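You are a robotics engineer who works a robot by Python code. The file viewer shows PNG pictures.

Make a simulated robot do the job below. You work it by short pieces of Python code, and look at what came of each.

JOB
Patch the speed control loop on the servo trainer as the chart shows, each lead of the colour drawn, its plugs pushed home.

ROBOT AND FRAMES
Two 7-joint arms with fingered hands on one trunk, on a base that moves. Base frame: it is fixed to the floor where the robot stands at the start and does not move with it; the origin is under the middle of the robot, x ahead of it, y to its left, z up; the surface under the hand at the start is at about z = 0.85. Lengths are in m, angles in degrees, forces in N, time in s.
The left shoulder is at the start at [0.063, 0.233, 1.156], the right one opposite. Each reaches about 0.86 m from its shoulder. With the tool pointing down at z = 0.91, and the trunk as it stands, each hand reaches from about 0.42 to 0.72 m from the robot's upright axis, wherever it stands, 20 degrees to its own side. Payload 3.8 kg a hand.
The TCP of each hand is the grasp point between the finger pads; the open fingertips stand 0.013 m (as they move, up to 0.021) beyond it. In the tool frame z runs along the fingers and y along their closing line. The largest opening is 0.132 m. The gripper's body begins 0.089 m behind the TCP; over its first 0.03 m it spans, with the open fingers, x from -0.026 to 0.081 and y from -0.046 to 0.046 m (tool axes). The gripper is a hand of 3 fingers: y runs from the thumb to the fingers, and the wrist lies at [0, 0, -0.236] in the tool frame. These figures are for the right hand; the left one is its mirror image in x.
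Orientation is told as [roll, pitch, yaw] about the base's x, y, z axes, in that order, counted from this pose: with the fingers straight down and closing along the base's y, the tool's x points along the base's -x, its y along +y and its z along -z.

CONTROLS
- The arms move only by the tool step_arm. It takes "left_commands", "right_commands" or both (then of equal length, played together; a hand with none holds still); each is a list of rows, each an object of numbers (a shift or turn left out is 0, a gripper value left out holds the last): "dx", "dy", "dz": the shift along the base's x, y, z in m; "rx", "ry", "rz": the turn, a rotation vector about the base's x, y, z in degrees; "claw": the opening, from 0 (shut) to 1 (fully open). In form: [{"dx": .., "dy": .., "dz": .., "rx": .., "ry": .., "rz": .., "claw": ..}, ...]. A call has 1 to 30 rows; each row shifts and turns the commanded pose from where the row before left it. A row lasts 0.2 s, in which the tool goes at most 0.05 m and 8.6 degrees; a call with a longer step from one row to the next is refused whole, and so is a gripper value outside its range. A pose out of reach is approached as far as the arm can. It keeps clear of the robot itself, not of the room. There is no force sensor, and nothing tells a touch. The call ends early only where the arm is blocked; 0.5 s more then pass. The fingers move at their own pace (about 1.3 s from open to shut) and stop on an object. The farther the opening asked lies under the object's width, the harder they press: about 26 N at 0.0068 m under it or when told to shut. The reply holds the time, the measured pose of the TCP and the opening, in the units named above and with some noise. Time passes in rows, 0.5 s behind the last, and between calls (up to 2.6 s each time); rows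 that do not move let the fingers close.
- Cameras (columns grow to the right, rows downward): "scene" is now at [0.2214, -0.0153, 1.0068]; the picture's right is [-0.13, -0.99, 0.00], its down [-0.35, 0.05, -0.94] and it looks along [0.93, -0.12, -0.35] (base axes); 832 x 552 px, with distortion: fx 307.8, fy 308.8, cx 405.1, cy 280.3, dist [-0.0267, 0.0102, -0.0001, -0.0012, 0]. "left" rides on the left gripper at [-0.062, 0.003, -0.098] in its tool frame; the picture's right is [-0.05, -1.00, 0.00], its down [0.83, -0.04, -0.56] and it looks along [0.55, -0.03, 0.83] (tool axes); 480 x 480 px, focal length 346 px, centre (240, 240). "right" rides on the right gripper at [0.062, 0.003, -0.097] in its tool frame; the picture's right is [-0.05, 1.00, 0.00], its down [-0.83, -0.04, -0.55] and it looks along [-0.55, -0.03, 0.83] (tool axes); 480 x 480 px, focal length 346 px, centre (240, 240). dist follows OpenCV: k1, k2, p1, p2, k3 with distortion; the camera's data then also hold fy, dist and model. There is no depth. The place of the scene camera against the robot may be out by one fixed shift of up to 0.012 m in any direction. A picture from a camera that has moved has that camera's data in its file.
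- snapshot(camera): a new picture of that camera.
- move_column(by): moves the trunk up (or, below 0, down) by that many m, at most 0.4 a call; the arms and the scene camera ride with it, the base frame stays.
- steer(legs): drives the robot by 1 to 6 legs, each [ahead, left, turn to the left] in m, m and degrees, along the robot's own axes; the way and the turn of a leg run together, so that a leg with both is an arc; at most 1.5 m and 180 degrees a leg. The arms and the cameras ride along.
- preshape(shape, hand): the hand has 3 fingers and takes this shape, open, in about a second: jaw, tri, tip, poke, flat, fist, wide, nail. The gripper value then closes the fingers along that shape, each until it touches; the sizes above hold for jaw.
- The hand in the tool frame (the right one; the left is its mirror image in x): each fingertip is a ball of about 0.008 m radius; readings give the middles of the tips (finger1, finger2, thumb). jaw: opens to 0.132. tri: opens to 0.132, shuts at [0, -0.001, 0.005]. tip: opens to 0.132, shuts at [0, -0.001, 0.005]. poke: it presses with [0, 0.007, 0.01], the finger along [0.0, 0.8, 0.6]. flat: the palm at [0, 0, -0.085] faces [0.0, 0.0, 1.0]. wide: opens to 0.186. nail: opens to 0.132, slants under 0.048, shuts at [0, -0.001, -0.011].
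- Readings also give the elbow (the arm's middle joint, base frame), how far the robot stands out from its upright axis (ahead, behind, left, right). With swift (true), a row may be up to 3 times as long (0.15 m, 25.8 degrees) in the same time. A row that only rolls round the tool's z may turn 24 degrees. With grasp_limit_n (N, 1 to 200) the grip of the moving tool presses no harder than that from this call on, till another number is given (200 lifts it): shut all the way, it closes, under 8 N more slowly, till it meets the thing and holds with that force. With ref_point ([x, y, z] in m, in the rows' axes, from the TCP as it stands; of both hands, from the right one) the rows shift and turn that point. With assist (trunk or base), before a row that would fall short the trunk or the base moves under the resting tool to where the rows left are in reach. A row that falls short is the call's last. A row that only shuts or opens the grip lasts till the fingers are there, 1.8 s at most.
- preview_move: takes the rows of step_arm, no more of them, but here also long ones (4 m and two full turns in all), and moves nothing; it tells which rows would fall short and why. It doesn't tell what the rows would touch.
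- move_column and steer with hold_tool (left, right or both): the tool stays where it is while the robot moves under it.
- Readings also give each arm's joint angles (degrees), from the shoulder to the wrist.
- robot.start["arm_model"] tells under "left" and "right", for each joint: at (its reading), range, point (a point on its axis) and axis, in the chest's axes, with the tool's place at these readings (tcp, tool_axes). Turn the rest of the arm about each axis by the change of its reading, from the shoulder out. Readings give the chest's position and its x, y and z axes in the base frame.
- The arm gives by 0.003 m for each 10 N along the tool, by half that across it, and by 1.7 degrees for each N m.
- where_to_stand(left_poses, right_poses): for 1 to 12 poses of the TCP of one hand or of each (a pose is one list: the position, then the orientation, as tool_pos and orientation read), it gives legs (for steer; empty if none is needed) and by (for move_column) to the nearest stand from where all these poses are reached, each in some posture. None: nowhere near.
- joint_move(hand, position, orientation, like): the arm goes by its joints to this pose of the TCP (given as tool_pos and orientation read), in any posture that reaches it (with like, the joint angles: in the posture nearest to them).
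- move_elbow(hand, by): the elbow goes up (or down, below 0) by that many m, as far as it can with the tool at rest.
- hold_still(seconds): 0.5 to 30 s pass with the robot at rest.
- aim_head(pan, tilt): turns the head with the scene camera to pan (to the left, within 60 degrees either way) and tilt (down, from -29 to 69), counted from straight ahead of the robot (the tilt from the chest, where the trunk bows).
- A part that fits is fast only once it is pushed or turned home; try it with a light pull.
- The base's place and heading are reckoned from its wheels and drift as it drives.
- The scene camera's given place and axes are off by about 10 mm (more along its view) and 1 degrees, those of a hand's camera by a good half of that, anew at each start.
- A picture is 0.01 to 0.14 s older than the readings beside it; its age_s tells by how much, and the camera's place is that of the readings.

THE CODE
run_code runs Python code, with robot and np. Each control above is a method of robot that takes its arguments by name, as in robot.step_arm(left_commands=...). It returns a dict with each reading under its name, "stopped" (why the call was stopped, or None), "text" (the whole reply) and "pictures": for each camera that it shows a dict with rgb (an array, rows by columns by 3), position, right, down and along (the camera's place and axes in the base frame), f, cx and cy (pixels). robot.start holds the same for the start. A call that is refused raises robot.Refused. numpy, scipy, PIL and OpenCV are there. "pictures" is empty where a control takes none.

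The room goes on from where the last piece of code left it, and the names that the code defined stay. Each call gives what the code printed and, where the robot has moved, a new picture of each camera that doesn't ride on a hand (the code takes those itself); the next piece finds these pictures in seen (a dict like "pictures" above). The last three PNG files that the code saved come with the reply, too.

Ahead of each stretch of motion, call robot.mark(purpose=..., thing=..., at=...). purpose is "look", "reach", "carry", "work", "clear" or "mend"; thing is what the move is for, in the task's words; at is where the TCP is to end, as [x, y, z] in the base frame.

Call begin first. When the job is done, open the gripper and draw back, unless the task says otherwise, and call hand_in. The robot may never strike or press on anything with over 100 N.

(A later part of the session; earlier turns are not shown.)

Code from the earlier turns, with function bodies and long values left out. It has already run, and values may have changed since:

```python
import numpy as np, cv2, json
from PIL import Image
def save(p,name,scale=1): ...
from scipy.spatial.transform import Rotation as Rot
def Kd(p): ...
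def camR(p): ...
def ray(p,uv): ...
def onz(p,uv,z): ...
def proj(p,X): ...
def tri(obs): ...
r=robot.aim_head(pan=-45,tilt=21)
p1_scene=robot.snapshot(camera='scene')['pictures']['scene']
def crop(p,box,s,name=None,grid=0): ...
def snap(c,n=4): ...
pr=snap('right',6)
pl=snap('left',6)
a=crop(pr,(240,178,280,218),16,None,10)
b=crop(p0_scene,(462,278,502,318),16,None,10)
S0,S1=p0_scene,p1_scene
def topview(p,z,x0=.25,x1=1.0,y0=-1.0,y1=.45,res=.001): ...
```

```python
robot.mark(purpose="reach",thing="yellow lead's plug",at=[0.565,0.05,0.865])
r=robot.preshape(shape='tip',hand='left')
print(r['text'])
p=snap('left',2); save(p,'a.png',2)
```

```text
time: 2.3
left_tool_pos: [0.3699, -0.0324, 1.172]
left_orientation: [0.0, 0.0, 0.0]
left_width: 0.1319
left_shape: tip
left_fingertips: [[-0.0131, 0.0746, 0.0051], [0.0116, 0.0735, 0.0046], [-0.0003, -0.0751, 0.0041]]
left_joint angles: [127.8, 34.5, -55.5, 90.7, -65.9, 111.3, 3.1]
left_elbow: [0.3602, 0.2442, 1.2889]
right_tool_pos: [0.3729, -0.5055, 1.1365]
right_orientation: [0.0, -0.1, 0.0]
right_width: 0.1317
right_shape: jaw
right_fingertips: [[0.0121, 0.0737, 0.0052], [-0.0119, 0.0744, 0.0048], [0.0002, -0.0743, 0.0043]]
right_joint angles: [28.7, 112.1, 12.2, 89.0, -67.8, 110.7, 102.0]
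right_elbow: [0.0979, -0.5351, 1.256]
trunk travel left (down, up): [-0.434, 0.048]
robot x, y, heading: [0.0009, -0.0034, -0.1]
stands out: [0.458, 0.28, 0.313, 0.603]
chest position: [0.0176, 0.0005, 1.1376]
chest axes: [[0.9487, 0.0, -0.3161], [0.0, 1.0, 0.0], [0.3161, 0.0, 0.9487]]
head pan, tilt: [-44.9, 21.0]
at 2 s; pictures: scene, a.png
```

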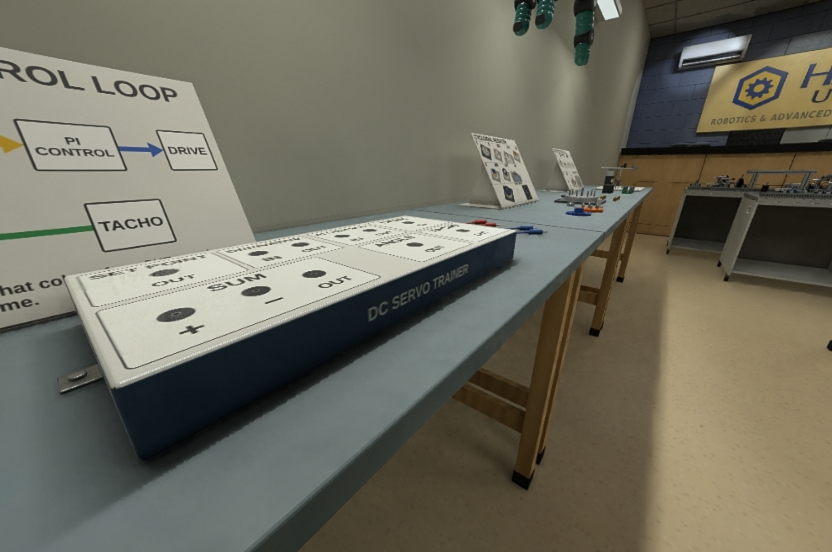

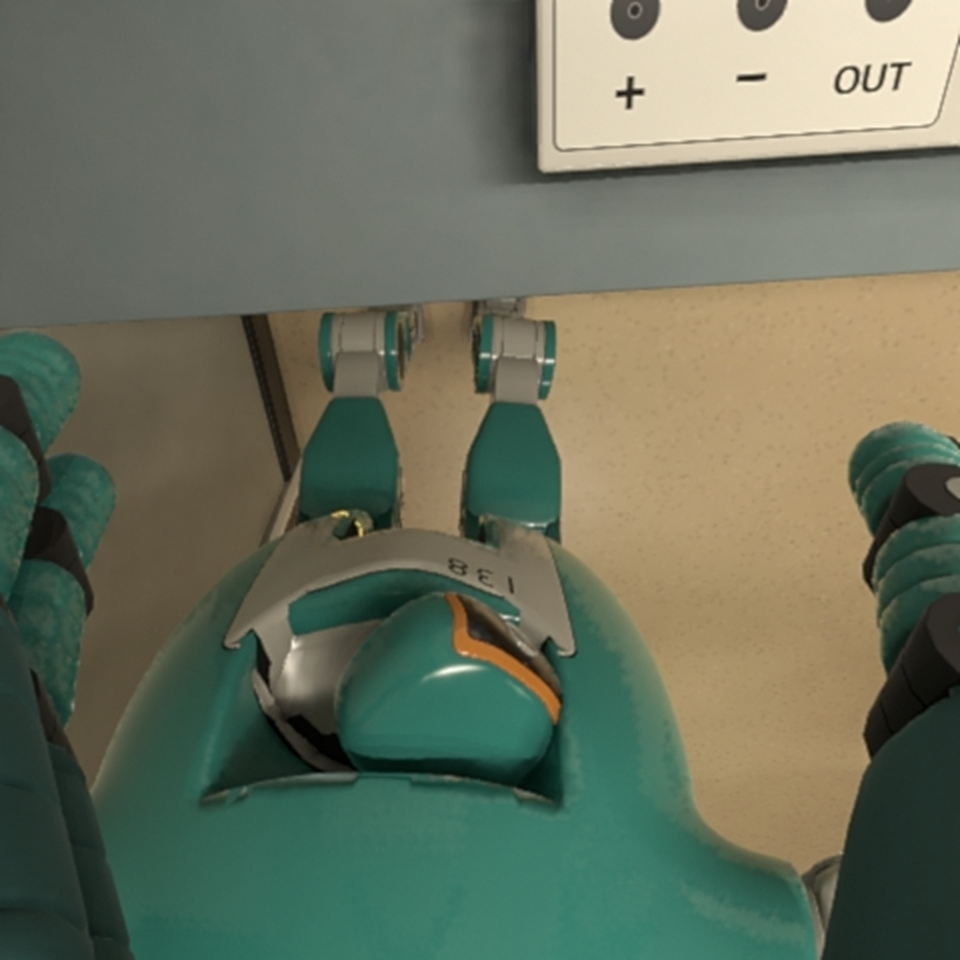

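```python
ps=snap('scene',6)
crop(ps,(495,0,630,80),10,'a.png',10)
save(pr,'b.png',2)
AM=robot.start['arm_model']
R0=np.diag([-1.,1,-1])
def o2R(o): return Rot.from_euler('xyz',o,degrees=True).as_matrix()@R0
def R2o(R): return Rot.from_matrix(R@R0.T).as_euler('xyz',degrees=True)
def fk(h,q,chest=None):
    m=AM[h]; Rr=np.eye(3); t=np.zeros(3); pts=[]
    for i in range(7):
        a=np.array(m['axis'][i]);a=a/np.linalg.norm(a);p=np.array(m['point'][i])
        pts.append(Rr@p+t)
        Ri=Rot.from_rotvec(a*np.radians(q[i]-m['at'][i])).as_matrix()
        t=Rr@(p-Ri@p)+t; Rr=Rr@Ri
    P=Rr@np.array(m['tcp'])+t; RT=Rr@np.array(m['tool_axes']).T
    if chest is not None:
        cp,cR=chest; P=cR@P+cp; RT=cR@RT; pts=[cR@x+cp for x in pts]
    return P,RT,np.array(pts)
def chest_of(r): return np.array(r['chest position']),np.array(r['chest axes']).T
st=robot.start
for h in ['left','right']:
    P,RT,pts=fk(h,st[h+'_joint angles'],chest_of(st)); print(P,RT,pts,sep='\n')
print([m for m in dir(robot) if not m.startswith('_')])
```

```text
[ 0.3697 -0.0316  1.1715]
[[-0.9999 -0.0005 -0.0003]
 [-0.0005  1.     -0.0002]
 [ 0.0003 -0.0002 -0.9999]]
[[ 0.0366  0.1744  1.1313]
 [ 0.0618  0.2337  1.156 ]
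 [ 0.1508  0.2444  1.1923]
 [ 0.3573  0.2421  1.2879]
 [ 0.3798  0.1566  1.334 ]
 [ 0.3698 -0.0316  1.4078]
 [ 0.3697 -0.0316  1.3529]]
[ 0.3727 -0.5051  1.1367]
[[-0.9999  0.0006  0.0019]
 [ 0.0005  1.     -0.0008]
 [-0.0019 -0.0008 -0.9999]]
[[ 0.0366 -0.1734  1.1313]
 [ 0.0466 -0.2417  1.1305]
 [ 0.054  -0.3316  1.1653]
 [ 0.0984 -0.5352  1.257 ]
 [ 0.1873 -0.5442  1.3012]
 [ 0.3723 -0.5049  1.3731]
 [ 0.3724 -0.505   1.3181]]
['Refused', 'start']
at 2 s; pictures: a.png, b.png
```

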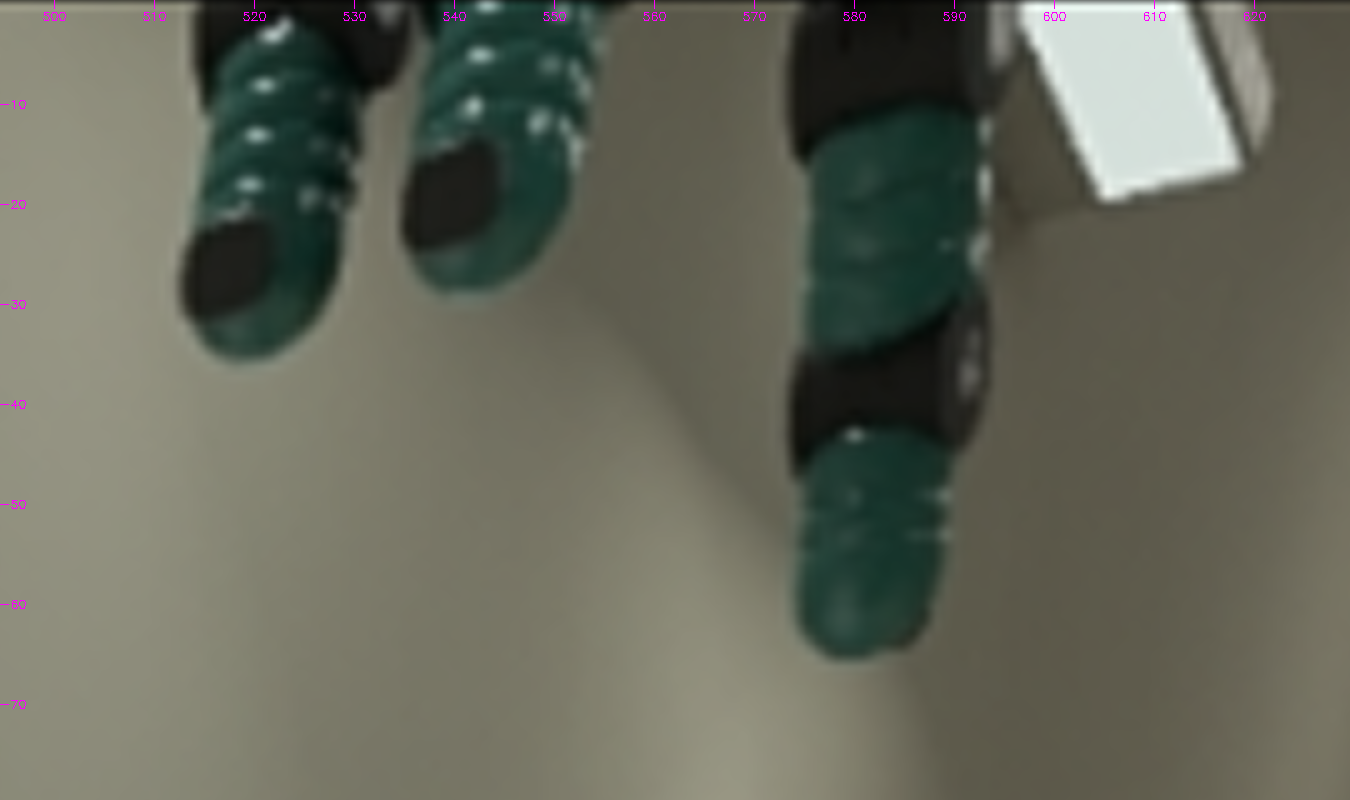

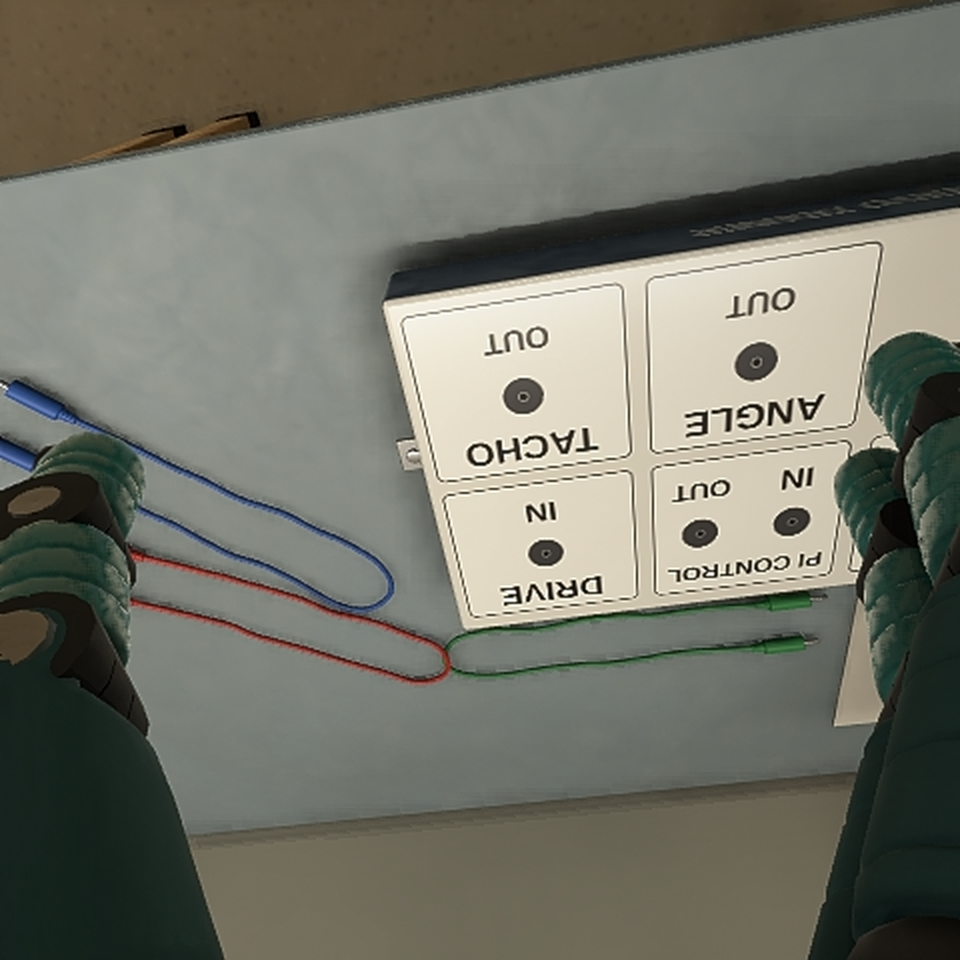

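```python
from scipy.optimize import least_squares
def unit(v): v=np.array(v,float); return v/np.linalg.norm(v)
TH=np.array([0,-.0143,.0042]); 
def pinch_frame(h,alpha):
    # returns pinch centre, c (thumb->active finger), a (pin direction), in tool frame
    s=1 if h=='right' else -1
    F=np.array([-s*.012,.0133,.0049])
    c=unit(F-TH); z=unit(np.array([0,0,1.])-c*c[2]); e=np.cross(c,z); e*=np.sign(e[0]*s)
    al=np.radians(alpha)
    a=np.cos(al)*e+np.sin(al)*z; dn=-np.sin(al)*e+np.cos(al)*z
    return (F+TH)/2,c,a,dn
def R_from(t1,t2,w1,w2):
    def fr(a,b):
        a=unit(a);b=unit(b-a*(a@b));return np.array([a,b,np.cross(a,b)]).T
    return fr(np.array(w1,float),np.array(w2,float))@fr(t1,t2).T
def pick_pose(h,pt,d,alpha):
    pc,c,a,dn=pinch_frame(h,alpha)
    R=R_from(a,dn,d,[0,0,-1]); return np.array(pt)-R@pc,R
def ins_pose(h,pt,az,alpha):
    # az: direction (deg, base) in which the fingers point horizontally
    pc,c,a,dn=pinch_frame(h,alpha)
    R=R_from(a,dn,[0,0,-1],[np.cos(np.radians(az)),np.sin(np.radians(az)),0]); return np.array(pt)-R@pc,R
def chest_at(x,y,hd):
    Z=Rot.from_euler('z',hd,degrees=True).as_matrix()
    cp,cR=chest_of(st); return Z@(cp-np.array([.0009,-.0034,0]))+np.array([x,y,0]),Z@cR
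def ik_all(h,P,R,chest,n=25,seed=0):
    rg=np.array(AM[h]['range']); rs=np.random.RandomState(seed); out=[]
    def f(q):
        p,r,_=fk(h,q,chest); return np.r_[(p-P)*10,Rot.from_matrix(r@R.T).as_rotvec()]
    for i in range(n):
        q0=rg[:,0]+rs.uniform(.15,.85,7)*(rg[:,1]-rg[:,0])
        s=least_squares(f,q0,bounds=(rg[:,0],rg[:,1]),max_nfev=40,x_scale=50)
        if s.cost<1e-6:
            m=np.min(np.minimum(s.x-rg[:,0],rg[:,1]-s.x)); out.append((m,s.x,fk(h,s.x,chest)[2][3]))
    out.sort(key=lambda t:-t[0]); return out
import time; t=time.time()
ch=chest_at(.05,-.25,5)
for nm,(P,R) in dict(y1=pick_pose('left',[.56,.058,.858],[-.3,-.95,0],50),y2=pick_pose('left',[.515,.075,.858],[-.3,-.95,0],50),
   pi60=ins_pose('left',[.573,-.33,.93],-60,50),pi30=ins_pose('left',[.573,-.33,.93],-30,50),so60=ins_pose('left',[.45,-.22,.93],-60,50)).items():
    print(nm,P,R2o(R),'wrist',P-.236*R[:,2])
    for m,q,e in ik_all('left',P,R,ch,10)[:4]: print('   ',round(m),q.round(),e)
print(time.time()-t)
```

```text
y1 [0.558  0.0584 0.8653] [  26.4109  -44.1514 -141.2752] wrist [0.6072 0.2324 1.0169]
    27 [ 85.  62. -80.  52. -34.  88. 134.] [0.3218 0.218  1.1047]
    24 [ 79.  60. -66.  52. -43.  91. 138.] [0.3161 0.2194 1.0837]
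    20 [ 74.  58. -53.  52. 127. -95. -39.] [0.3123 0.2171 1.0633]
    2 [  64.   42.   -8.   51.   90. -113.  -33.] [0.3146 0.1759 0.9935]
y2 [0.513  0.0754 0.8653] [  26.4109  -44.1514 -141.2752] wrist [0.5622 0.2494 1.0169]
    31 [ 78.  71. -74.  66. -36.  84. 136.] [0.2781 0.2568 1.1099]
    21 [ 63.  65. -43.  66. -55.  94. 145.] [0.2654 0.2531 1.0526]
    8 [  55.   53.  -15.   65.  105. -107.  -29.] [0.2651 0.2257 0.9936]
    1 [  54.   46.   -4.   65.   94. -114.  -27.] [0.2704 0.2047 0.97  ]
pi60 [ 0.5711 -0.3227  0.9298] [-17.3974  36.6256  90.2188] wrist [ 0.5001 -0.1886  1.1105]
    46 [  90.   35.  -62.   98. -111.   59.   82.] [0.3926 0.0884 1.0759]
    46 [ 93.  37. -66.  98.  71. -55. -96.] [0.3954 0.0912 1.0945]
    45 [ 102.   39.  -79.   99. -104.   45.   88.] [0.3997 0.0912 1.1444]
    36 [ 126.   38. -111.   98.  -89.   20.   93.] [0.3919 0.048  1.2584]
pi30 [ 0.5677 -0.3246  0.9298] [-17.3974  36.6256 120.2188] wrist [ 0.4391 -0.244   1.1105]
    39 [ 93.  29. -67. 105.  46. -75. -53.] [0.4028 0.0514 1.0813]
    36 [ 88.  26. -60. 105.  43. -79. -58.] [0.396  0.0458 1.0507]
    30 [ 81.  22. -53. 105.  38. -85. -64.] [0.3836 0.0328 1.0121]
    28 [  91.   28.  -64.  105. -136.   77.  125.] [0.3998 0.0492 1.0665]
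so60 [ 0.4481 -0.2127  0.9298] [-17.3974  36.6256  90.2188] wrist [ 0.3771 -0.0786  1.1105]
    11 [ 61.  44. -36. 133.  62. -80. -96.] [0.3017 0.1783 0.9773]
    11 [  63.   46.  -39.  133. -117.   77.   85.] [0.3044 0.1846 0.9886]
    10 [  82.   60.  -62.  134. -115.   57.   96.] [0.323  0.2153 1.0977]
    10 [ 128.   61. -115.  134. -129.   24.  127.] [0.3341 0.1661 1.2775]
5.720093488693237
at 2 s; pictures: none, as the robot has not moved
```

```python
LOG=[]   # (name, camera, picture, readings)
def keep(name,c,n=3):
    p=snap(c,n); p['rd']=dict(cur); p['cam']=c; p['stand']=STAND; PICS[name]=p; return p
PICS={}; STAND=0
def upd(r):
    global cur
    cur={k:v for k,v in r.items() if k not in('pictures','text')}
    return r
def show(hs=('left','right')):
    print('t',cur['time'],'stopped',cur['stopped'],'base',cur['robot x, y, heading'],'chest',cur['chest position'],'head',cur['head pan, tilt'])
    for h in hs: print(h,cur[h+'_tool_pos'],cur[h+'_orientation'],'w',cur[h+'_width'],'q',cur[h+'_joint angles'],'elb',cur[h+'_elbow'],'\n   tips',cur[h+'_fingertips'])
upd(r)
for nm,p,c,rd in [('S0',p0_scene,'scene',st),('S1',ps,'scene',cur),('R0',pr,'right',cur),('L0',pl,'left',cur)]:
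    p['rd']={k:v for k,v in rd.items() if k not in('pictures','text')}; p['cam']=c; p['stand']=0; PICS[nm]=p
robot.mark(purpose="reach",thing="yellow lead's plug",at=[0.558,0.058,0.865])
r=upd(robot.steer(legs=[[0.04,-0.25,5]])); STAND=1
print(r['text'])
r=upd(robot.aim_head(pan=5,tilt=25))
show()
save(keep('S2','scene'),'a.png',1.5); save(keep('R1','right'),'b.png',2); save(keep('L1','left'),'c.png',2)
```

```text
time: 5.2
left_tool_pos: [0.4241, -0.2478, 1.1719]
left_orientation: [0.0, 0.0, 5.2]
left_width: 0.1319
left_shape: tip
left_fingertips: [[-0.0131, 0.0746, 0.0051], [0.0116, 0.0735, 0.0046], [-0.0003, -0.0751, 0.0041]]
left_joint angles: [127.8, 34.5, -55.5, 90.7, -65.9, 111.4, 3.1]
left_elbow: [0.3868, 0.0249, 1.2856]
right_tool_pos: [0.4717, -0.7194, 1.1388]
right_orientation: [0.0, -0.1, 5.3]
right_width: 0.1317
right_shape: jaw
right_fingertips: [[0.0121, 0.0737, 0.0052], [-0.0119, 0.0744, 0.0048], [0.0002, -0.0743, 0.0043]]
right_joint angles: [28.7, 112.1, 12.2, 89.0, -67.7, 110.7, 102.0]
right_elbow: [0.2031, -0.775, 1.2575]
trunk travel left (down, up): [-0.434, 0.048]
robot x, y, heading: [0.0554, -0.251, 5.2]
stands out: [0.458, 0.28, 0.314, 0.603]
chest position: [0.0718, -0.2485, 1.137]
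chest axes: [[0.9449, 0.0854, -0.3161], [-0.0903, 0.9959, -0.0008], [0.3147, 0.0292, 0.9487]]
head pan, tilt: [-44.9, 21.0]
t 6.8 stopped None base [0.0555, -0.2514, 5.2] chest [0.0718, -0.2487, 1.1368] head [4.9, 25.0]
left [0.4254, -0.2497, 1.1708] [0.1, 0.0, 5.2] w 0.1319 q [127.8, 34.5, -55.5, 90.7, -65.9, 111.3, 3.1] elb [0.3868, 0.0249, 1.2856] 
   tips [[-0.0131, 0.0746, 0.0051], [0.0116, 0.0735, 0.0046], [-0.0003, -0.0751, 0.0041]]
right [0.4699, -0.72, 1.1374] [0.0, -0.1, 5.3] w 0.1317 q [28.7, 112.1, 12.2, 89.0, -67.8, 110.7, 102.0] elb [0.2017, -0.7755, 1.2577] 
   tips [[0.0121, 0.0737, 0.0052], [-0.0119, 0.0744, 0.0048], [0.0002, -0.0743, 0.0043]]
at 7 s; pictures: scene, a.png, b.png, c.png
```

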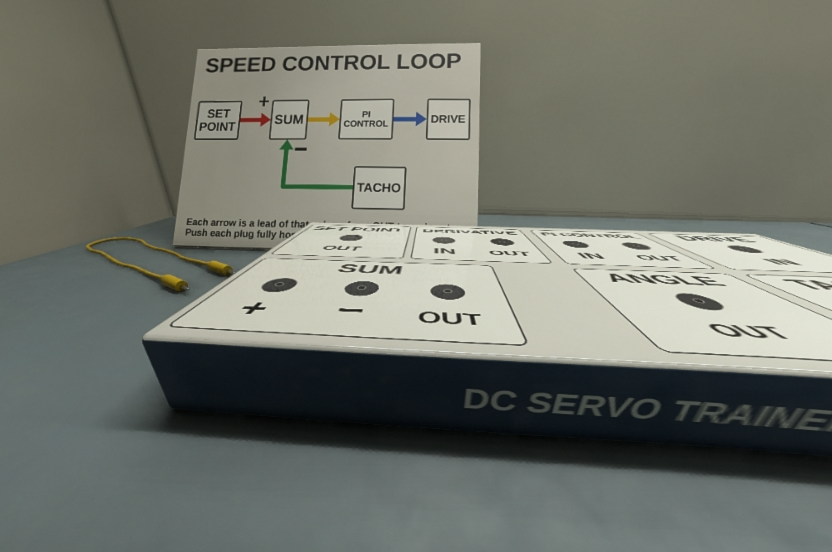

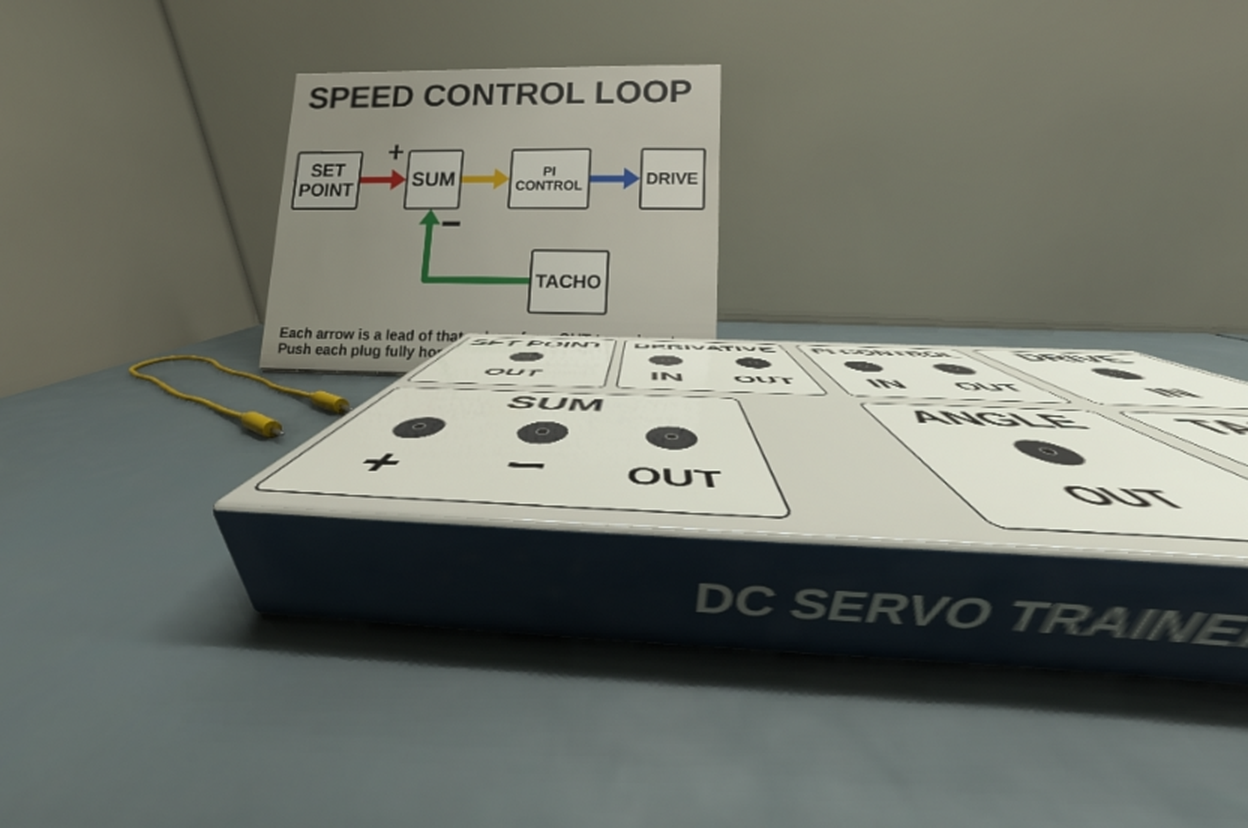

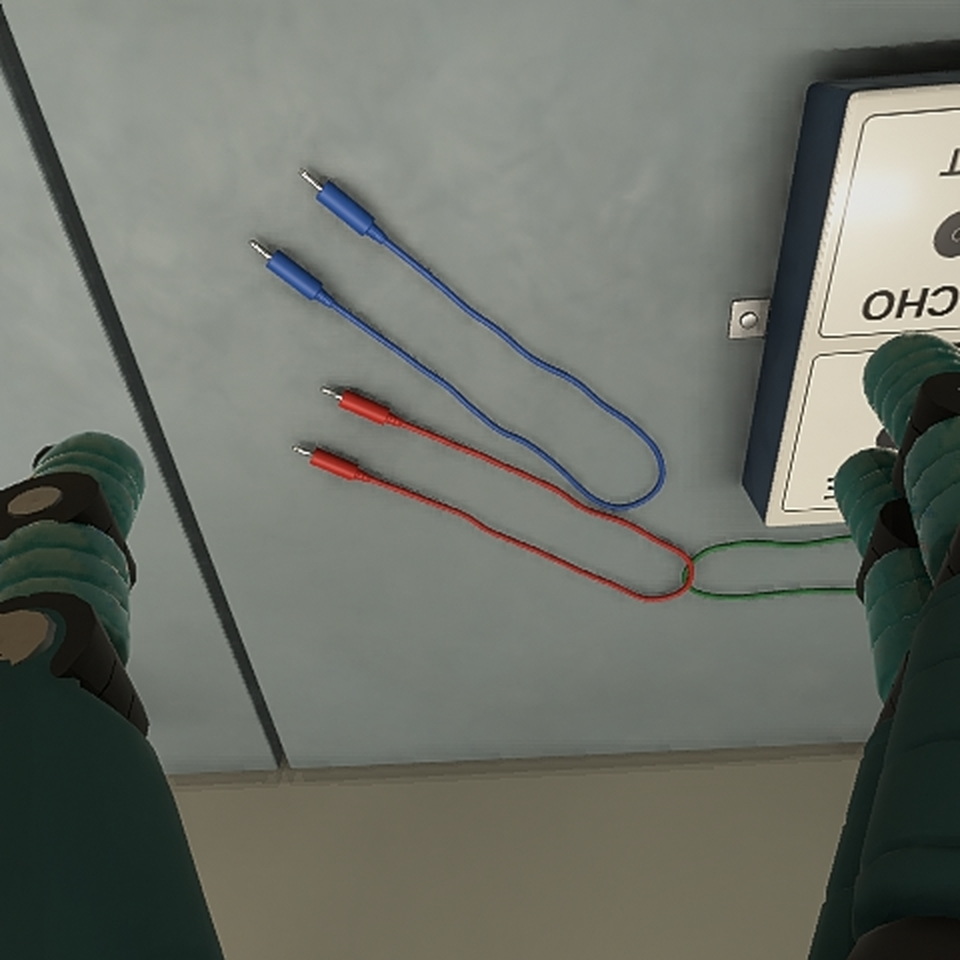

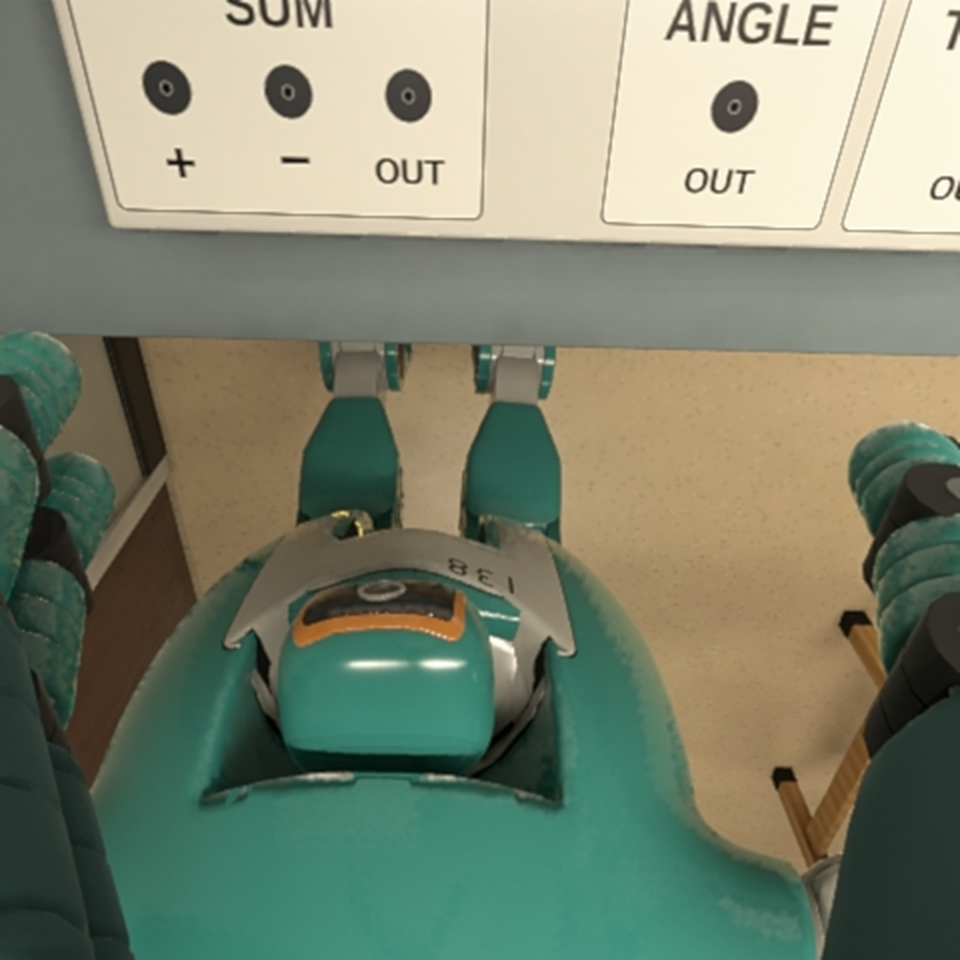

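```python
SOCK0=dict(sump=(.444,-.106),summ=(.447,-.163),sumo=(.451,-.22),angle=(.463,-.372),tacho=(.474,-.492),setp=(.558,-.116),deri=(.563,-.209),dero=(.567,-.265),pii=(.573,-.332),pio=(.577,-.387),drive=(.584,-.48))
SN=list(SOCK0)
def det_socket(p,X,pc=None):
    pc=pc or p
    uv=proj(pc,X)[0]; H,W=p['rgb'].shape[:2]
    if ((np.array(X)-pc['position'])@pc['along'])<.05 or not(0<uv[0]<W and 0<uv[1]<H): return None
    th=np.linspace(0,2*np.pi,24,endpoint=False)
    ring=proj(pc,np.array(X)+.011*np.c_[np.cos(th),np.sin(th),0*th]); A=cv2.contourArea(ring.astype(np.float32))
    rad=np.abs(ring-uv).max(); m=int(rad*1.6+16)
    x0,y0,x1,y1=max(0,int(uv[0])-m),max(0,int(uv[1])-m),min(W,int(uv[0])+m),min(H,int(uv[1])+m)
    s=4; im=crop(p,(x0,y0,x1,y1),s).astype(float); g=im.max(2)
    hi=np.percentile(g,75); lo=np.percentile(g,1.5); 
    if hi<110: return None
    b=(g<(hi*.5+max(lo,hi*.3)*.5)).astype(np.uint8)
    cs,_=cv2.findContours(b,cv2.RETR_EXTERNAL,cv2.CHAIN_APPROX_NONE); best=None
    for c in cs:
        if len(c)<10: continue
        a=cv2.contourArea(c)/s/s
        if not .65*A<a<1.9*A: continue
        bx=cv2.boundingRect(c)
        if bx[0]<=1 or bx[1]<=1 or bx[0]+bx[2]>=b.shape[1]-1 or bx[1]+bx[3]>=b.shape[0]-1: continue
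        e=cv2.fitEllipse(c); ea=np.pi*e[1][0]*e[1][1]/4/s/s
        if abs(a/ea-1)>.04 or cv2.contourArea(cv2.convexHull(c))/s/s>a*1.08: continue
        mk=np.zeros_like(b);cv2.drawContours(mk,[c],-1,1,-1)
        if (b*mk).sum()/mk.sum()<.8: continue
        M=cv2.moments(c); cc=np.array([(M['m10']/M['m00']+.5)/s-.5+x0,(M['m01']/M['m00']+.5)/s-.5+y0])
        d=np.linalg.norm(cc-uv)
        if best is None or d<best[0]: best=(d,cc,a/A)
    return best
OBS={}
def detect(name,pc=None,pos=None,maxd=14):
    p=PICS[name]; o={}
    for k in SN:
        X=pos[k] if pos else np.r_[SOCK0[k],.905]
        b=det_socket(p,X,pc)
        if b is not None and b[0]<maxd: o[k]=b[1]; print(name,k,b[1].round(2),'d %.1f a %.2f'%(b[0],b[2]))
    OBS[name]=o
for n in PICS: detect(n)
```

```text
S0 sump [481.57 297.66] d 3.1 a 1.04
S0 summ [543.44 291.84] d 2.3 a 1.01
S0 sumo [599.43 286.78] d 1.9 a 0.96
S0 angle [728.95 274.66] d 3.5 a 0.94
S0 setp [453.82 257.32] d 1.1 a 0.97
S0 deri [525.66 253.18] d 0.6 a 0.89
S0 dero [565.41 250.84] d 0.6 a 0.93
S1 sump [175.56 314.37] d 1.4 a 1.06
S1 summ [255.58 290.77] d 0.1 a 1.02
S1 sumo [313.73 273.62] d 0.1 a 0.97
S1 angle [414.31 244.17] d 1.8 a 0.88
S1 setp [164.06 272.21] d 1.0 a 0.95
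S1 deri [257.74 252.92] d 0.6 a 0.89
S1 dero [299.84 244.18] d 0.3 a 0.96
R0 angle [377.7  180.38] d 2.9 a 0.91
R0 tacho [261.21 197.59] d 4.5 a 0.90
R0 pii [395.41 260.39] d 3.0 a 0.93
R0 pio [349.54 266.25] d 2.8 a 0.92
R0 drive [272.46 276.  ] d 2.7 a 0.91
S2 sump [278.87 284.7 ] d 6.3 a 0.99
S2 summ [361.27 288.  ] d 5.9 a 0.97
S2 sumo [447.31 291.52] d 6.9 a 0.94
S2 angle [699.07 301.31] d 6.0 a 0.92
S2 setp [350.51 237.38] d 2.6 a 0.90
S2 deri [443.37 239.82] d 3.1 a 0.88
S2 dero [501.73 241.53] d 3.4 a 0.90
S2 pii [575.25 243.86] d 2.4 a 0.89
S2 pio [635.81 245.69] d 2.6 a 0.85
S2 drive [744.46 248.85] d 3.6 a 0.85
L1 sump [82.96 43.41] d 7.1 a 0.95
L1 summ [143.71  45.43] d 8.7 a 0.96
L1 sumo [203.78  47.43] d 11.5 a 0.95
at 7 s; pictures: none, as the robot has not moved
```

```python
def Rz(d): return Rot.from_euler('z',d,degrees=True).as_matrix()
CAL=dict(scene=np.zeros(9),left=np.zeros(6),right=np.zeros(6),stand={0:np.zeros(3)},sock={k:np.r_[SOCK0[k],.905] for k in SN})
def corr(p,cal=None):
    # calibrated camera, in the frame of the robot's readings at that stand
    cal=cal or CAL; c=cal[p['cam']]; R=camR(p); pos=np.array(p['position'])+R@c[:3]
    if p['cam']=='scene': pos=pos+Rz(p['rd']['robot x, y, heading'][2])@c[6:9]
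    R=R@Rot.from_rotvec(c[3:6]).as_matrix()
    q=dict(p); q.update(position=pos,right=R[:,0],down=R[:,1],along=R[:,2]); return q
CEN=np.array([.5,-.3,0])
def w2s(X,s,cal=None):
    d=(cal or CAL)['stand'].get(s)
    if d is None: d=(cal or CAL)['stand'][max((cal or CAL)['stand'])]
    return (np.array(X)-CEN)@Rz(np.degrees(d[2])).T+CEN+np.r_[d[:2],0]
def s2w(X,s,cal=None):
    d=(cal or CAL)['stand'][s]
    return (np.array(X)-CEN-np.r_[d[:2],0])@Rz(np.degrees(d[2]))+CEN
_th=np.linspace(0,2*np.pi,12,endpoint=False); RING=.0105*np.c_[np.cos(_th),np.sin(_th),0*_th]
def fproj(pos,R,p,X):
    Xc=(X-pos)@R; n=Xc[...,:2]/Xc[...,2:]
    if 'dist' in p:
        d=p['dist']; r2=(n**2).sum(-1,keepdims=True); x,y=n[...,0],n[...,1]
        n=n*(1+d[0]*r2+d[1]*r2**2)+np.stack([2*d[2]*x*y+d[3]*(r2[...,0]+2*x*x),d[2]*(r2[...,0]+2*y*y)+2*d[3]*x*y],-1)
    return n*np.array([p['f'],p.get('fy',p['f'])])+np.array([p['cx'],p['cy']])
def pcent(uv):
    x,y=uv[...,0],uv[...,1]; x2,y2=np.roll(x,-1,-1),np.roll(y,-1,-1); cr=x*y2-x2*y; A=cr.sum(-1)*3
    return np.stack([((x+x2)*cr).sum(-1)/A,((y+y2)*cr).sum(-1)/A],-1)
EXTRA={}  # point name -> list of (picname,uv)
TIPOBS=[] # (picname, finger index, uv)
def BA(verbose=True):
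    names=[n for n in OBS if OBS[n]]
    allp=sorted(set(names)|{n for v in EXTRA.values() for n,_ in v})
    stands=sorted({PICS[n]['stand'] for n in allp}-{0}); ex=list(EXTRA)
    R_={n:camR(PICS[n]) for n in set(allp)|{t[0] for t in TIPOBS}}
    def unpack(x):
        c=dict(scene=x[:9],left=x[9:15],right=x[15:21],stand={0:np.zeros(3)}); i=21
        for s in stands: c['stand'][s]=x[i:i+3]; i+=3
        z=x[i]; i+=1; c['sock']={}
        for k in SN: c['sock'][k]=np.r_[x[i:i+2],z]; i+=2
        c['ex']={}
        for k in ex: c['ex'][k]=x[i:i+3]; i+=3
        c['pp']={}
        for n in allp: c['pp'][n]=x[i:i+6]; i+=6
        return c
    x0=np.r_[CAL['scene'],CAL['left'],CAL['right'],np.concatenate([CAL['stand'].get(s,CAL['stand'][max(CAL['stand'])]) for s in stands]),CAL['sock']['sump'][2],np.concatenate([CAL['sock'][k][:2] for k in SN])]
    for k in ex: x0=np.r_[x0,tri([(corr(PICS[n]),uv) for n,uv in EXTRA[k]])[0]]
    x0=np.r_[x0,np.zeros(6*len(allp))]
    def cam(n,c):
        p=PICS[n]; e=c[p['cam']]; R=R_[n]; pp=c['pp'].get(n,np.zeros(6)); pos=p['position']+R@e[:3]+pp[:3]
        if p['cam']=='scene': pos=pos+Rz(p['rd']['robot x, y, heading'][2])@e[6:9]
        return pos,R@Rot.from_rotvec(e[3:6]+pp[3:]).as_matrix()
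    def res(x,detail=False):
        c=unpack(x); out=[]; D={}; cams={n:cam(n,c) for n in R_}
        for n in names:
            p=PICS[n]; ks=list(OBS[n]); X=w2s(np.array([c['sock'][k] for k in ks]),p['stand'],c)
            e=pcent(fproj(*cams[n],p,X[:,None]+RING))-np.array([OBS[n][k] for k in ks]); D[n]=e; out.append(e.ravel()/.25)
        for k in ex:
            for n,uv in EXTRA[k]:
                p=PICS[n]; e=fproj(*cams[n],p,w2s(c['ex'][k],p['stand'],c))-uv; D[k+':'+n]=e; out.append(e/.6)
        for n,i,uv in TIPOBS:
            p=PICS[n]; h=p['cam']; P,R=tool_of(p); e=fproj(*cams[n],p,P+R@np.array(p['rd'][h+'_fingertips'][i]))-uv; D['tip%d:'%i+n]=e; out.append(e/1.5)
        out+=[c['scene']/np.r_[[.007]*3,[.012]*3,[.005]*3],c['left']/np.r_[[.004]*3,[.007]*3],c['right']/np.r_[[.004]*3,[.007]*3]]
        prev=np.zeros(3)
        for s in stands: out.append((c['stand'][s]-prev)/np.array([.008,.008,.015])); prev=c['stand'][s]
        for n in allp: out.append(c['pp'][n]/np.r_[[.0003]*3,[.0006]*3])
        return D if detail else np.concatenate(out)
    s=least_squares(res,x0,loss='soft_l1',f_scale=2,x_scale=.001,max_nfev=15)
    c=unpack(s.x); sd=np.sqrt(np.diag(np.linalg.inv(s.jac.T@s.jac))); cs=unpack(sd)
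    CAL.update(c)
    if verbose:
        for k in ['scene','left','right']: print(k,c[k]*1e3,'+-',(cs[k]*1e3).round(1))
        print('stands',{k:(v*1e3).round(1) for k,v in c['stand'].items()},'z',c['sock']['sump'][2],cs['sock']['sump'])
        print({k:round(float(np.abs(v).max()),2) for k,v in res(s.x,True).items()})
        for k in ex: print(k,c['ex'][k],cs['ex'][k])
NOM={}
for h,n in [('left','L0'),('right','R0')]:
    p=PICS[n]; Rt=o2R(p['rd'][h+'_orientation']); NOM[h]=(Rt.T@(p['position']-np.array(p['rd'][h+'_tool_pos'])),Rt.T@camR(p)); print(NOM[h])
def tool_of(p):
    h=p['cam']; return np.array(p['rd'][h+'_tool_pos']),o2R(p['rd'][h+'_orientation'])
BA()
def socks(s=None): return {k:w2s(CAL['sock'][k],STAND if s is None else s) for k in SN}
def redetect(n,maxd=5): detect(n,corr(PICS[n]),socks(PICS[n]['stand']),maxd)
import io,contextlib
def quiet(f,*a,**k):
    with contextlib.redirect_stdout(io.StringIO()): return f(*a,**k)
for n in PICS: quiet(redetect,n)
print({n:list(OBS[n]) for n in OBS})
BA(); print(socks())
a=crop(PICS['S2'],(150,255,240,300),12,None,10); Image.fromarray(a).save('a.png')
crop(PICS['R1'],(115,75,215,175),10,'b.png',10)
```

```text
(array([-0.0634,  0.0044, -0.0962]), array([[-0.0534,  0.8299,  0.5553],
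       [-0.9986, -0.0438, -0.0305],
       [-0.001 , -0.5561,  0.8311]]))
(array([ 0.0617,  0.0032, -0.0973]), array([[-0.0527, -0.8311, -0.5536],
       [ 0.9986, -0.0438, -0.0293],
       [ 0.0001, -0.5544,  0.8323]]))
scene [-1.8486  4.101   1.4808  8.1482 -4.0607 -3.1965  3.6947 -2.9462 -3.8149] +- [1.2 4.8 2.5 1.2 4.7 2.1 3.7 3.9 4.6]
left [ 6.395   0.8309 -4.1315  0.5442 -0.3076  3.9727] +- [3.9 3.2 3.6 6.5 6.3 6.2]
right [-3.4362 -1.3486 -4.0485  0.5397 -0.4823  3.0066] +- [4.1 3.2 3.6 6.  5.8 5. ]
stands {0: array([0., 0., 0.]), 1: array([3.7, 1.2, 0.5])} z 0.9016553609857947 [0.0034 0.0035 0.0047]
{'S0': 0.24, 'S1': 0.21, 'R0': 0.45, 'S2': 0.41, 'L1': 0.84}
{'S0': ['sump', 'summ', 'sumo', 'angle', 'setp', 'deri', 'dero'], 'S1': ['sump', 'summ', 'sumo', 'angle', 'setp', 'deri', 'dero'], 'R0': ['angle', 'tacho', 'pii', 'pio', 'drive'], 'L0': [], 'S2': ['sump', 'summ', 'sumo', 'angle', 'setp', 'deri', 'dero', 'pii', 'pio', 'drive'], 'R1': [], 'L1': ['sump', 'summ', 'sumo']}
scene [ -3.1639   8.7713   1.023   10.6253 -14.9692  -9.9032   4.1216   0.3314  -4.069 ] +- [1.2 5.1 2.5 1.1 4.5 2.  3.6 3.5 4.8]
left [ 0.0409 -0.514   1.0551 -0.1064 -0.9319  3.9931] +- [3.1 3.2 3.3 6.4 6.  5.6]
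right [-0.2639  0.1116 -4.9608 -2.7483  4.9483  0.0592] +- [3.7 3.1 3.7 5.9 5.9 4.7]
stands {0: array([0., 0., 0.]), 1: array([ 0.7, -1.1,  0.1])} z 0.8977814542590691 [0.0034 0.003  0.0046]
{'S0': 0.1, 'S1': 0.1, 'R0': 0.07, 'S2': 0.12, 'L1': 0.06}
{'sump': array([ 0.44  , -0.0983,  0.8978]), 'summ': array([ 0.4462, -0.1542,  0.8978]), 'sumo': array([ 0.4523, -0.2099,  0.8978]), 'angle': array([ 0.4691, -0.3635,  0.8978]), 'tacho': array([ 0.4831, -0.4875,  0.8978]), 'setp': array([ 0.5552, -0.1065,  0.8978]), 'deri': array([ 0.5651, -0.1983,  0.8978]), 'dero': array([ 0.5712, -0.2542,  0.8978]), 'pii': array([ 0.5783, -0.323 ,  0.8978]), 'pio': array([ 0.5845, -0.3787,  0.8978]), 'drive': array([ 0.5951, -0.475 ,  0.8978])}
at 7 s; pictures: a.png, b.png
```

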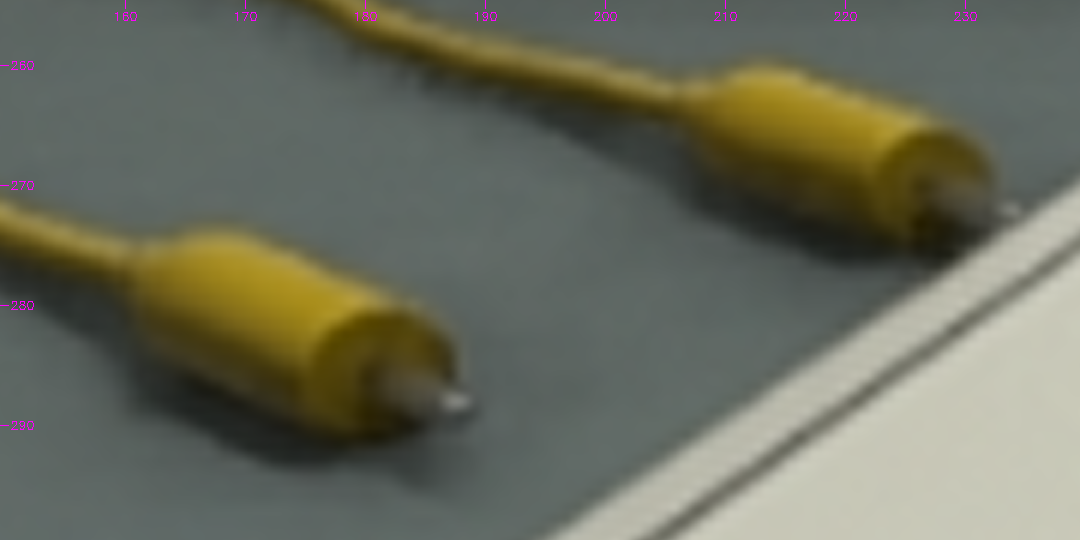

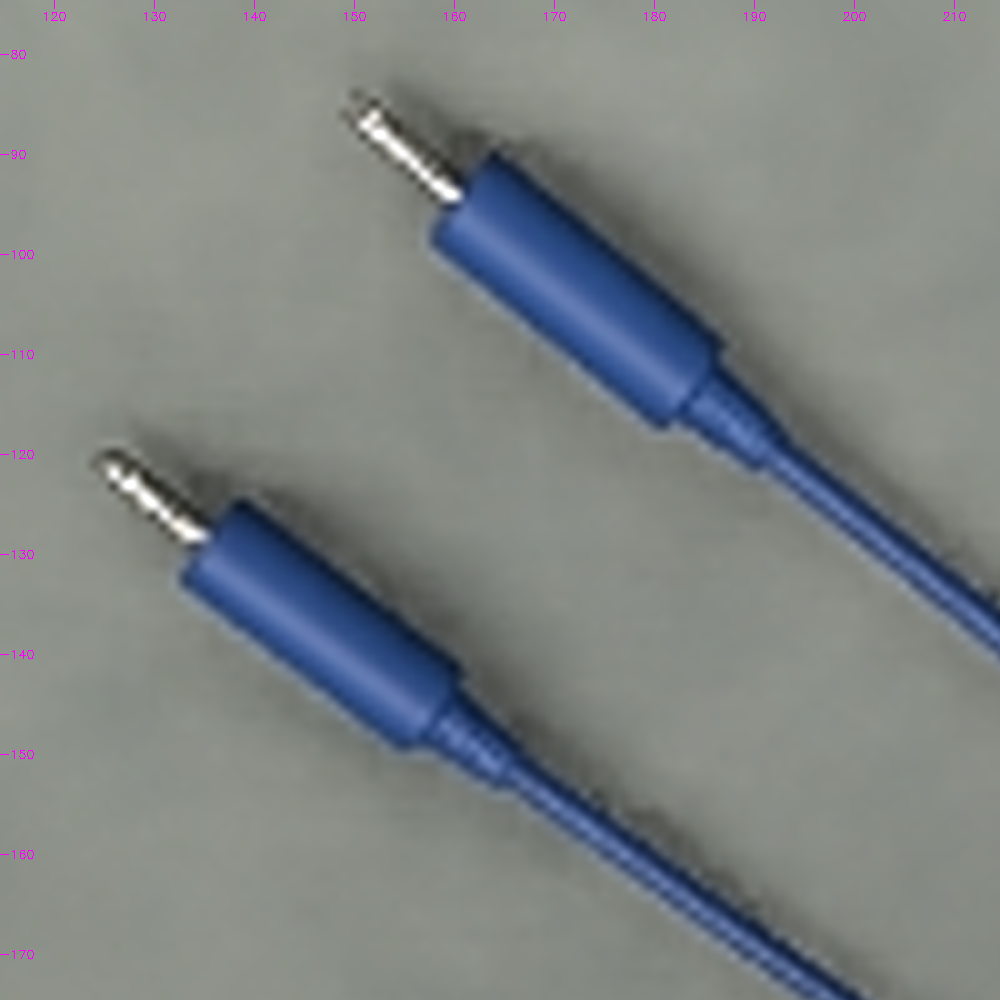

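```python
def C(n):
    # calibrated camera of picture n expressed in the present stand's frame
    p=corr(PICS[n]); s=PICS[n]['stand']
    if n in CAL.get('pp',{}):
        pp=CAL['pp'][n]; R=camR(p)@Rot.from_rotvec(pp[3:]).as_matrix(); p.update(position=p['position']+pp[:3],right=R[:,0],down=R[:,1],along=R[:,2])
    if s!=STAND and s in CAL['stand']:
        f=lambda X:w2s(s2w(X,s),STAND); o=f(p['position'])
        for k in ['right','down','along']: p[k]=f(p['position']+p[k])-o
        p['position']=o
    return p
print('y1 front',tri([(C('S0'),(325.5,301.2)),(C('S2'),(227.3,270.5))]))
print('y2 front',tri([(C('S0'),(302.2,320.7)),(C('S2'),(181.2,285.8))]))
print('y2 tip',tri([(C('S0'),(315,322)),(C('S2'),(188,288.5))]))
print('y1 relief end',tri([(C('S0'),(293,297.6)),(C('S2'),(205.5,263))]))
print('y2 relief end',tri([(C('S0'),(265.5,316.2)),(C('S2'),(159.5,276))]))
print('b1 rear',tri([(C('R0'),(29.5,206.3)),(C('R1'),(184.2,113.6))]))
print('b1 front',tri([(C('R0'),(4.8,193.6)),(C('R1'),(160.8,94.2))]))
for uv in [(149.8,84.8),(160.8,94.2),(184.2,113.6),(191.8,120),(163.8,90),(157.6,98.3),(124.8,120.3),(135.8,128.6),(158.3,146),(165.5,151.7)]: print(uv,onz(C('R1'),uv,.856))
print('chart',tri([(C('S0'),(219.5,284.5)),(C('S2'),(173,246))]),tri([(C('S0'),(218.8,79.5)),(C('S2'),(197.5,48.5))]),tri([(C('S0'),(487,95)),(C('S2'),(480.5,43))]))
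print('corner',tri([(C('S0'),(461,349)),(C('S2'),(143,339))]),tri([(C('S0'),(458,413)),(C('S2'),(172,410))]))
print('table left edge',[onz(C('S0'),uv,.85) for uv in [(0,332),(100,284),(170,246)]])
print('front edge',[onz(C('L1'),uv,.85) for uv in [(60,167.5),(240,172),(470,177)]])
```

```text
y1 front (array([0.5467, 0.0399, 0.8534]), [array([0.0124, 0.1451]), array([ 0.0018, -0.1445])])
y2 front (array([0.5015, 0.0564, 0.8537]), [array([-0.0001, -0.0012]), array([-0.0001,  0.0012])])
y2 tip (array([0.4965, 0.0434, 0.8542]), [array([-0.0045, -0.0532]), array([-0.0026,  0.0521])])
y1 relief end (array([0.5572, 0.0773, 0.8553]), [array([-0.0114, -0.1468]), array([-0.0004,  0.1421])])
y2 relief end (array([0.5126, 0.0941, 0.8556]), [array([-0.0465, -0.7043]), array([-0.0243,  0.6616])])
b1 rear (array([ 0.5046, -0.7774,  0.8508]), [array([0.3235, 0.4244]), array([-0.2419, -0.5691])])
b1 front (array([ 0.4858, -0.8011,  0.8504]), [array([0.3685, 0.4325]), array([-0.2757, -0.6   ])])
(149.8, 84.8) [ 0.4766 -0.8102  0.856 ]
(160.8, 94.2) [ 0.4853 -0.7998  0.856 ]
(184.2, 113.6) [ 0.5039 -0.7764  0.856 ]
(191.8, 120) [ 0.5103 -0.7685  0.856 ]
(163.8, 90) [ 0.4811 -0.7963  0.856 ]
(157.6, 98.3) [ 0.4895 -0.8035  0.856 ]
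(124.8, 120.3) [ 0.5135 -0.841   0.856 ]
(135.8, 128.6) [ 0.522  -0.8302  0.856 ]
(158.3, 146) [ 0.5405 -0.8074  0.856 ]
(165.5, 151.7) [ 0.5469 -0.7998  0.856 ]
chart (array([0.6128, 0.1812, 0.8528]), [array([0.0635, 0.6646]), array([-0.0303, -0.6094])]) (array([0.7623, 0.1973, 1.1134]), [array([-0.04  , -0.2541]), array([0.07  , 0.2575])]) (array([ 0.8072, -0.2202,  1.1125]), [array([-0.0012,  0.0055]), array([ 0.0012, -0.0074])])
corner (array([ 0.3732, -0.0626,  0.8952]), [array([0.1432, 0.6983]), array([ 0.1363, -0.8079])]) (array([ 0.3722, -0.0639,  0.8483]), [array([0.3454, 1.2438]), array([ 0.3701, -1.428 ])])
table left edge [array([0.5141, 0.3328, 0.85  ]), array([0.6409, 0.3441, 0.85  ]), array([0.853 , 0.3771, 0.85  ])]
front edge [array([ 0.289 , -0.0357,  0.85  ]), array([ 0.3146, -0.2635,  0.85  ]), array([ 0.3489, -0.5593,  0.85  ])]
at 7 s; pictures: none, as the robot has not moved
```

```python
from scipy.spatial.transform import Slerp, RotationSpline
from scipy.interpolate import PchipInterpolator
def pinch_frame(h,alpha):
    s=1 if h=='right' else -1
    F=np.array([-.012 if h=='right' else .0118,.0117,.0048]); T=np.array([0,-.0126,.0042])
    c=unit(F-T); z=unit(np.array([0,0,1.])-c*c[2]); e=np.cross(c,z); e*=np.sign(e[0]*s)
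    al=np.radians(alpha)
    return (F+T)/2,c,np.cos(al)*e+np.sin(al)*z,-np.sin(al)*e+np.cos(al)*z
def pose(h): return np.array(cur[h+'_tool_pos']),o2R(cur[h+'_orientation'])
def rv(R): return Rot.from_matrix(R).as_rotvec(degrees=True)
def rows_for(h,wps,w=None,v=.035,om=7.5,wspan=(0,1),start=None,nmin=1,ease=True):
    P0,Ra=start or pose(h); Ps=[P0]+[np.array(p) for p,_ in wps]; Rs=[Ra]+[r for _,r in wps]
    seg=[max(np.linalg.norm(Ps[i+1]-Ps[i])/v,np.linalg.norm(rv(Rs[i+1]@Rs[i].T))/om,1e-3) for i in range(len(wps))]
    s=np.r_[0,np.cumsum(seg)]; fp=PchipInterpolator(s,np.array(Ps)); fr=Slerp(s,Rot.from_matrix(np.array(Rs)))
    ss=np.linspace(0,s[-1],600); PP=fp(ss); RR=fr(ss)
    dl=np.maximum(np.linalg.norm(np.diff(PP,axis=0),axis=1)/v,np.degrees((RR[1:]*RR[:-1].inv()).magnitude())/om)+1e-9
    L=np.r_[0,np.cumsum(dl)]; n=max(nmin,int(np.ceil(L[-1]+(1.4 if ease and L[-1]>1 else 0))))
    wt=np.ones(n)
    if ease and n>=3: wt[0]=.6; wt[-1]=.45
    if ease and n>=6: wt[-2]=.8; wt[-1]=.35
    tt=np.interp(np.r_[0,np.cumsum(wt)]/wt.sum()*L[-1],L,ss); tt[-1]=s[-1]
    PP=fp(tt); RR=fr(tt); rows=[]; w0=CLAW[h]
    for i in range(n):
        d=PP[i+1]-PP[i]; r=(RR[i+1]*RR[i].inv()).as_rotvec(degrees=True)
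        row=dict(dx=d[0],dy=d[1],dz=d[2],rx=r[0],ry=r[1],rz=r[2])
        if w is not None:
            f=np.clip(((i+1)/n-wspan[0])/(wspan[1]-wspan[0]),0,1); row['claw']=w0+(w/.132-w0)*f
        rows.append({k:float(x) for k,x in row.items()})
    return rows
CLAW=dict(left=1.,right=1.)
def play(h,rows,**kw):
    for i in range(0,len(rows),30):
        r=upd(robot.step_arm(**{h+'_commands':rows[i:i+30]},**kw))
        for x in rows[i:i+30]:
            if 'claw' in x: CLAW[h]=x['claw']
        if r['stopped']: print('STOPPED',r['stopped']); break
    return r
def prev(h,rows):
    r=robot.preview_move(**{h+'_commands':rows[:30]}); print(len(rows),'rows:',r['text'])
def err(h,P,R):
    p,r=pose(h); print('err mm',((p-P)*1e3).round(1),'deg',rv(r@R.T).round(2))
ALPHA=50
d1=unit([-.0105,-.0374,0]); pin1=np.array([.5467,.0399,.856])-.023*d1
P,R=pick_pose('left',pin1,d1,ALPHA); print(P,R)
W1=(P+[-.02,-.01,.17],R)
Pc,Rc=pose('left'); Rm=Slerp([0,1],Rot.from_matrix([Rc,R]))(.6).as_matrix()
rows=rows_for('left',[(np.array([.5,-.06,1.13]),Rm),W1],w=.04,wspan=(.2,.8))
prev('left',rows); print(rv(R@Rc.T))
```

```text
[0.5507 0.0625 0.8631] [[ 0.5788  0.7941 -0.1856]
 [ 0.4458 -0.4987 -0.7433]
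 [-0.6829  0.3475 -0.6426]]
21 rows: left hand would fall short: row 19, 20, 21 (row 19: joint 6, 7 at its end (1 is at the shoulder); short by 0.004 m and 1.0 degrees; another posture of the arm reaches the last pose; with assist the robot looks for a place from which the rows are in reach)
left fingertips at the last pose, as now bent (base frame): [[0.581, 0.008, 1.064], [0.595, 0.018, 1.048], [0.47, 0.088, 1.005]]
[ -37.0802  -50.9954 -125.5659]
at 7 s; pictures: scene
```

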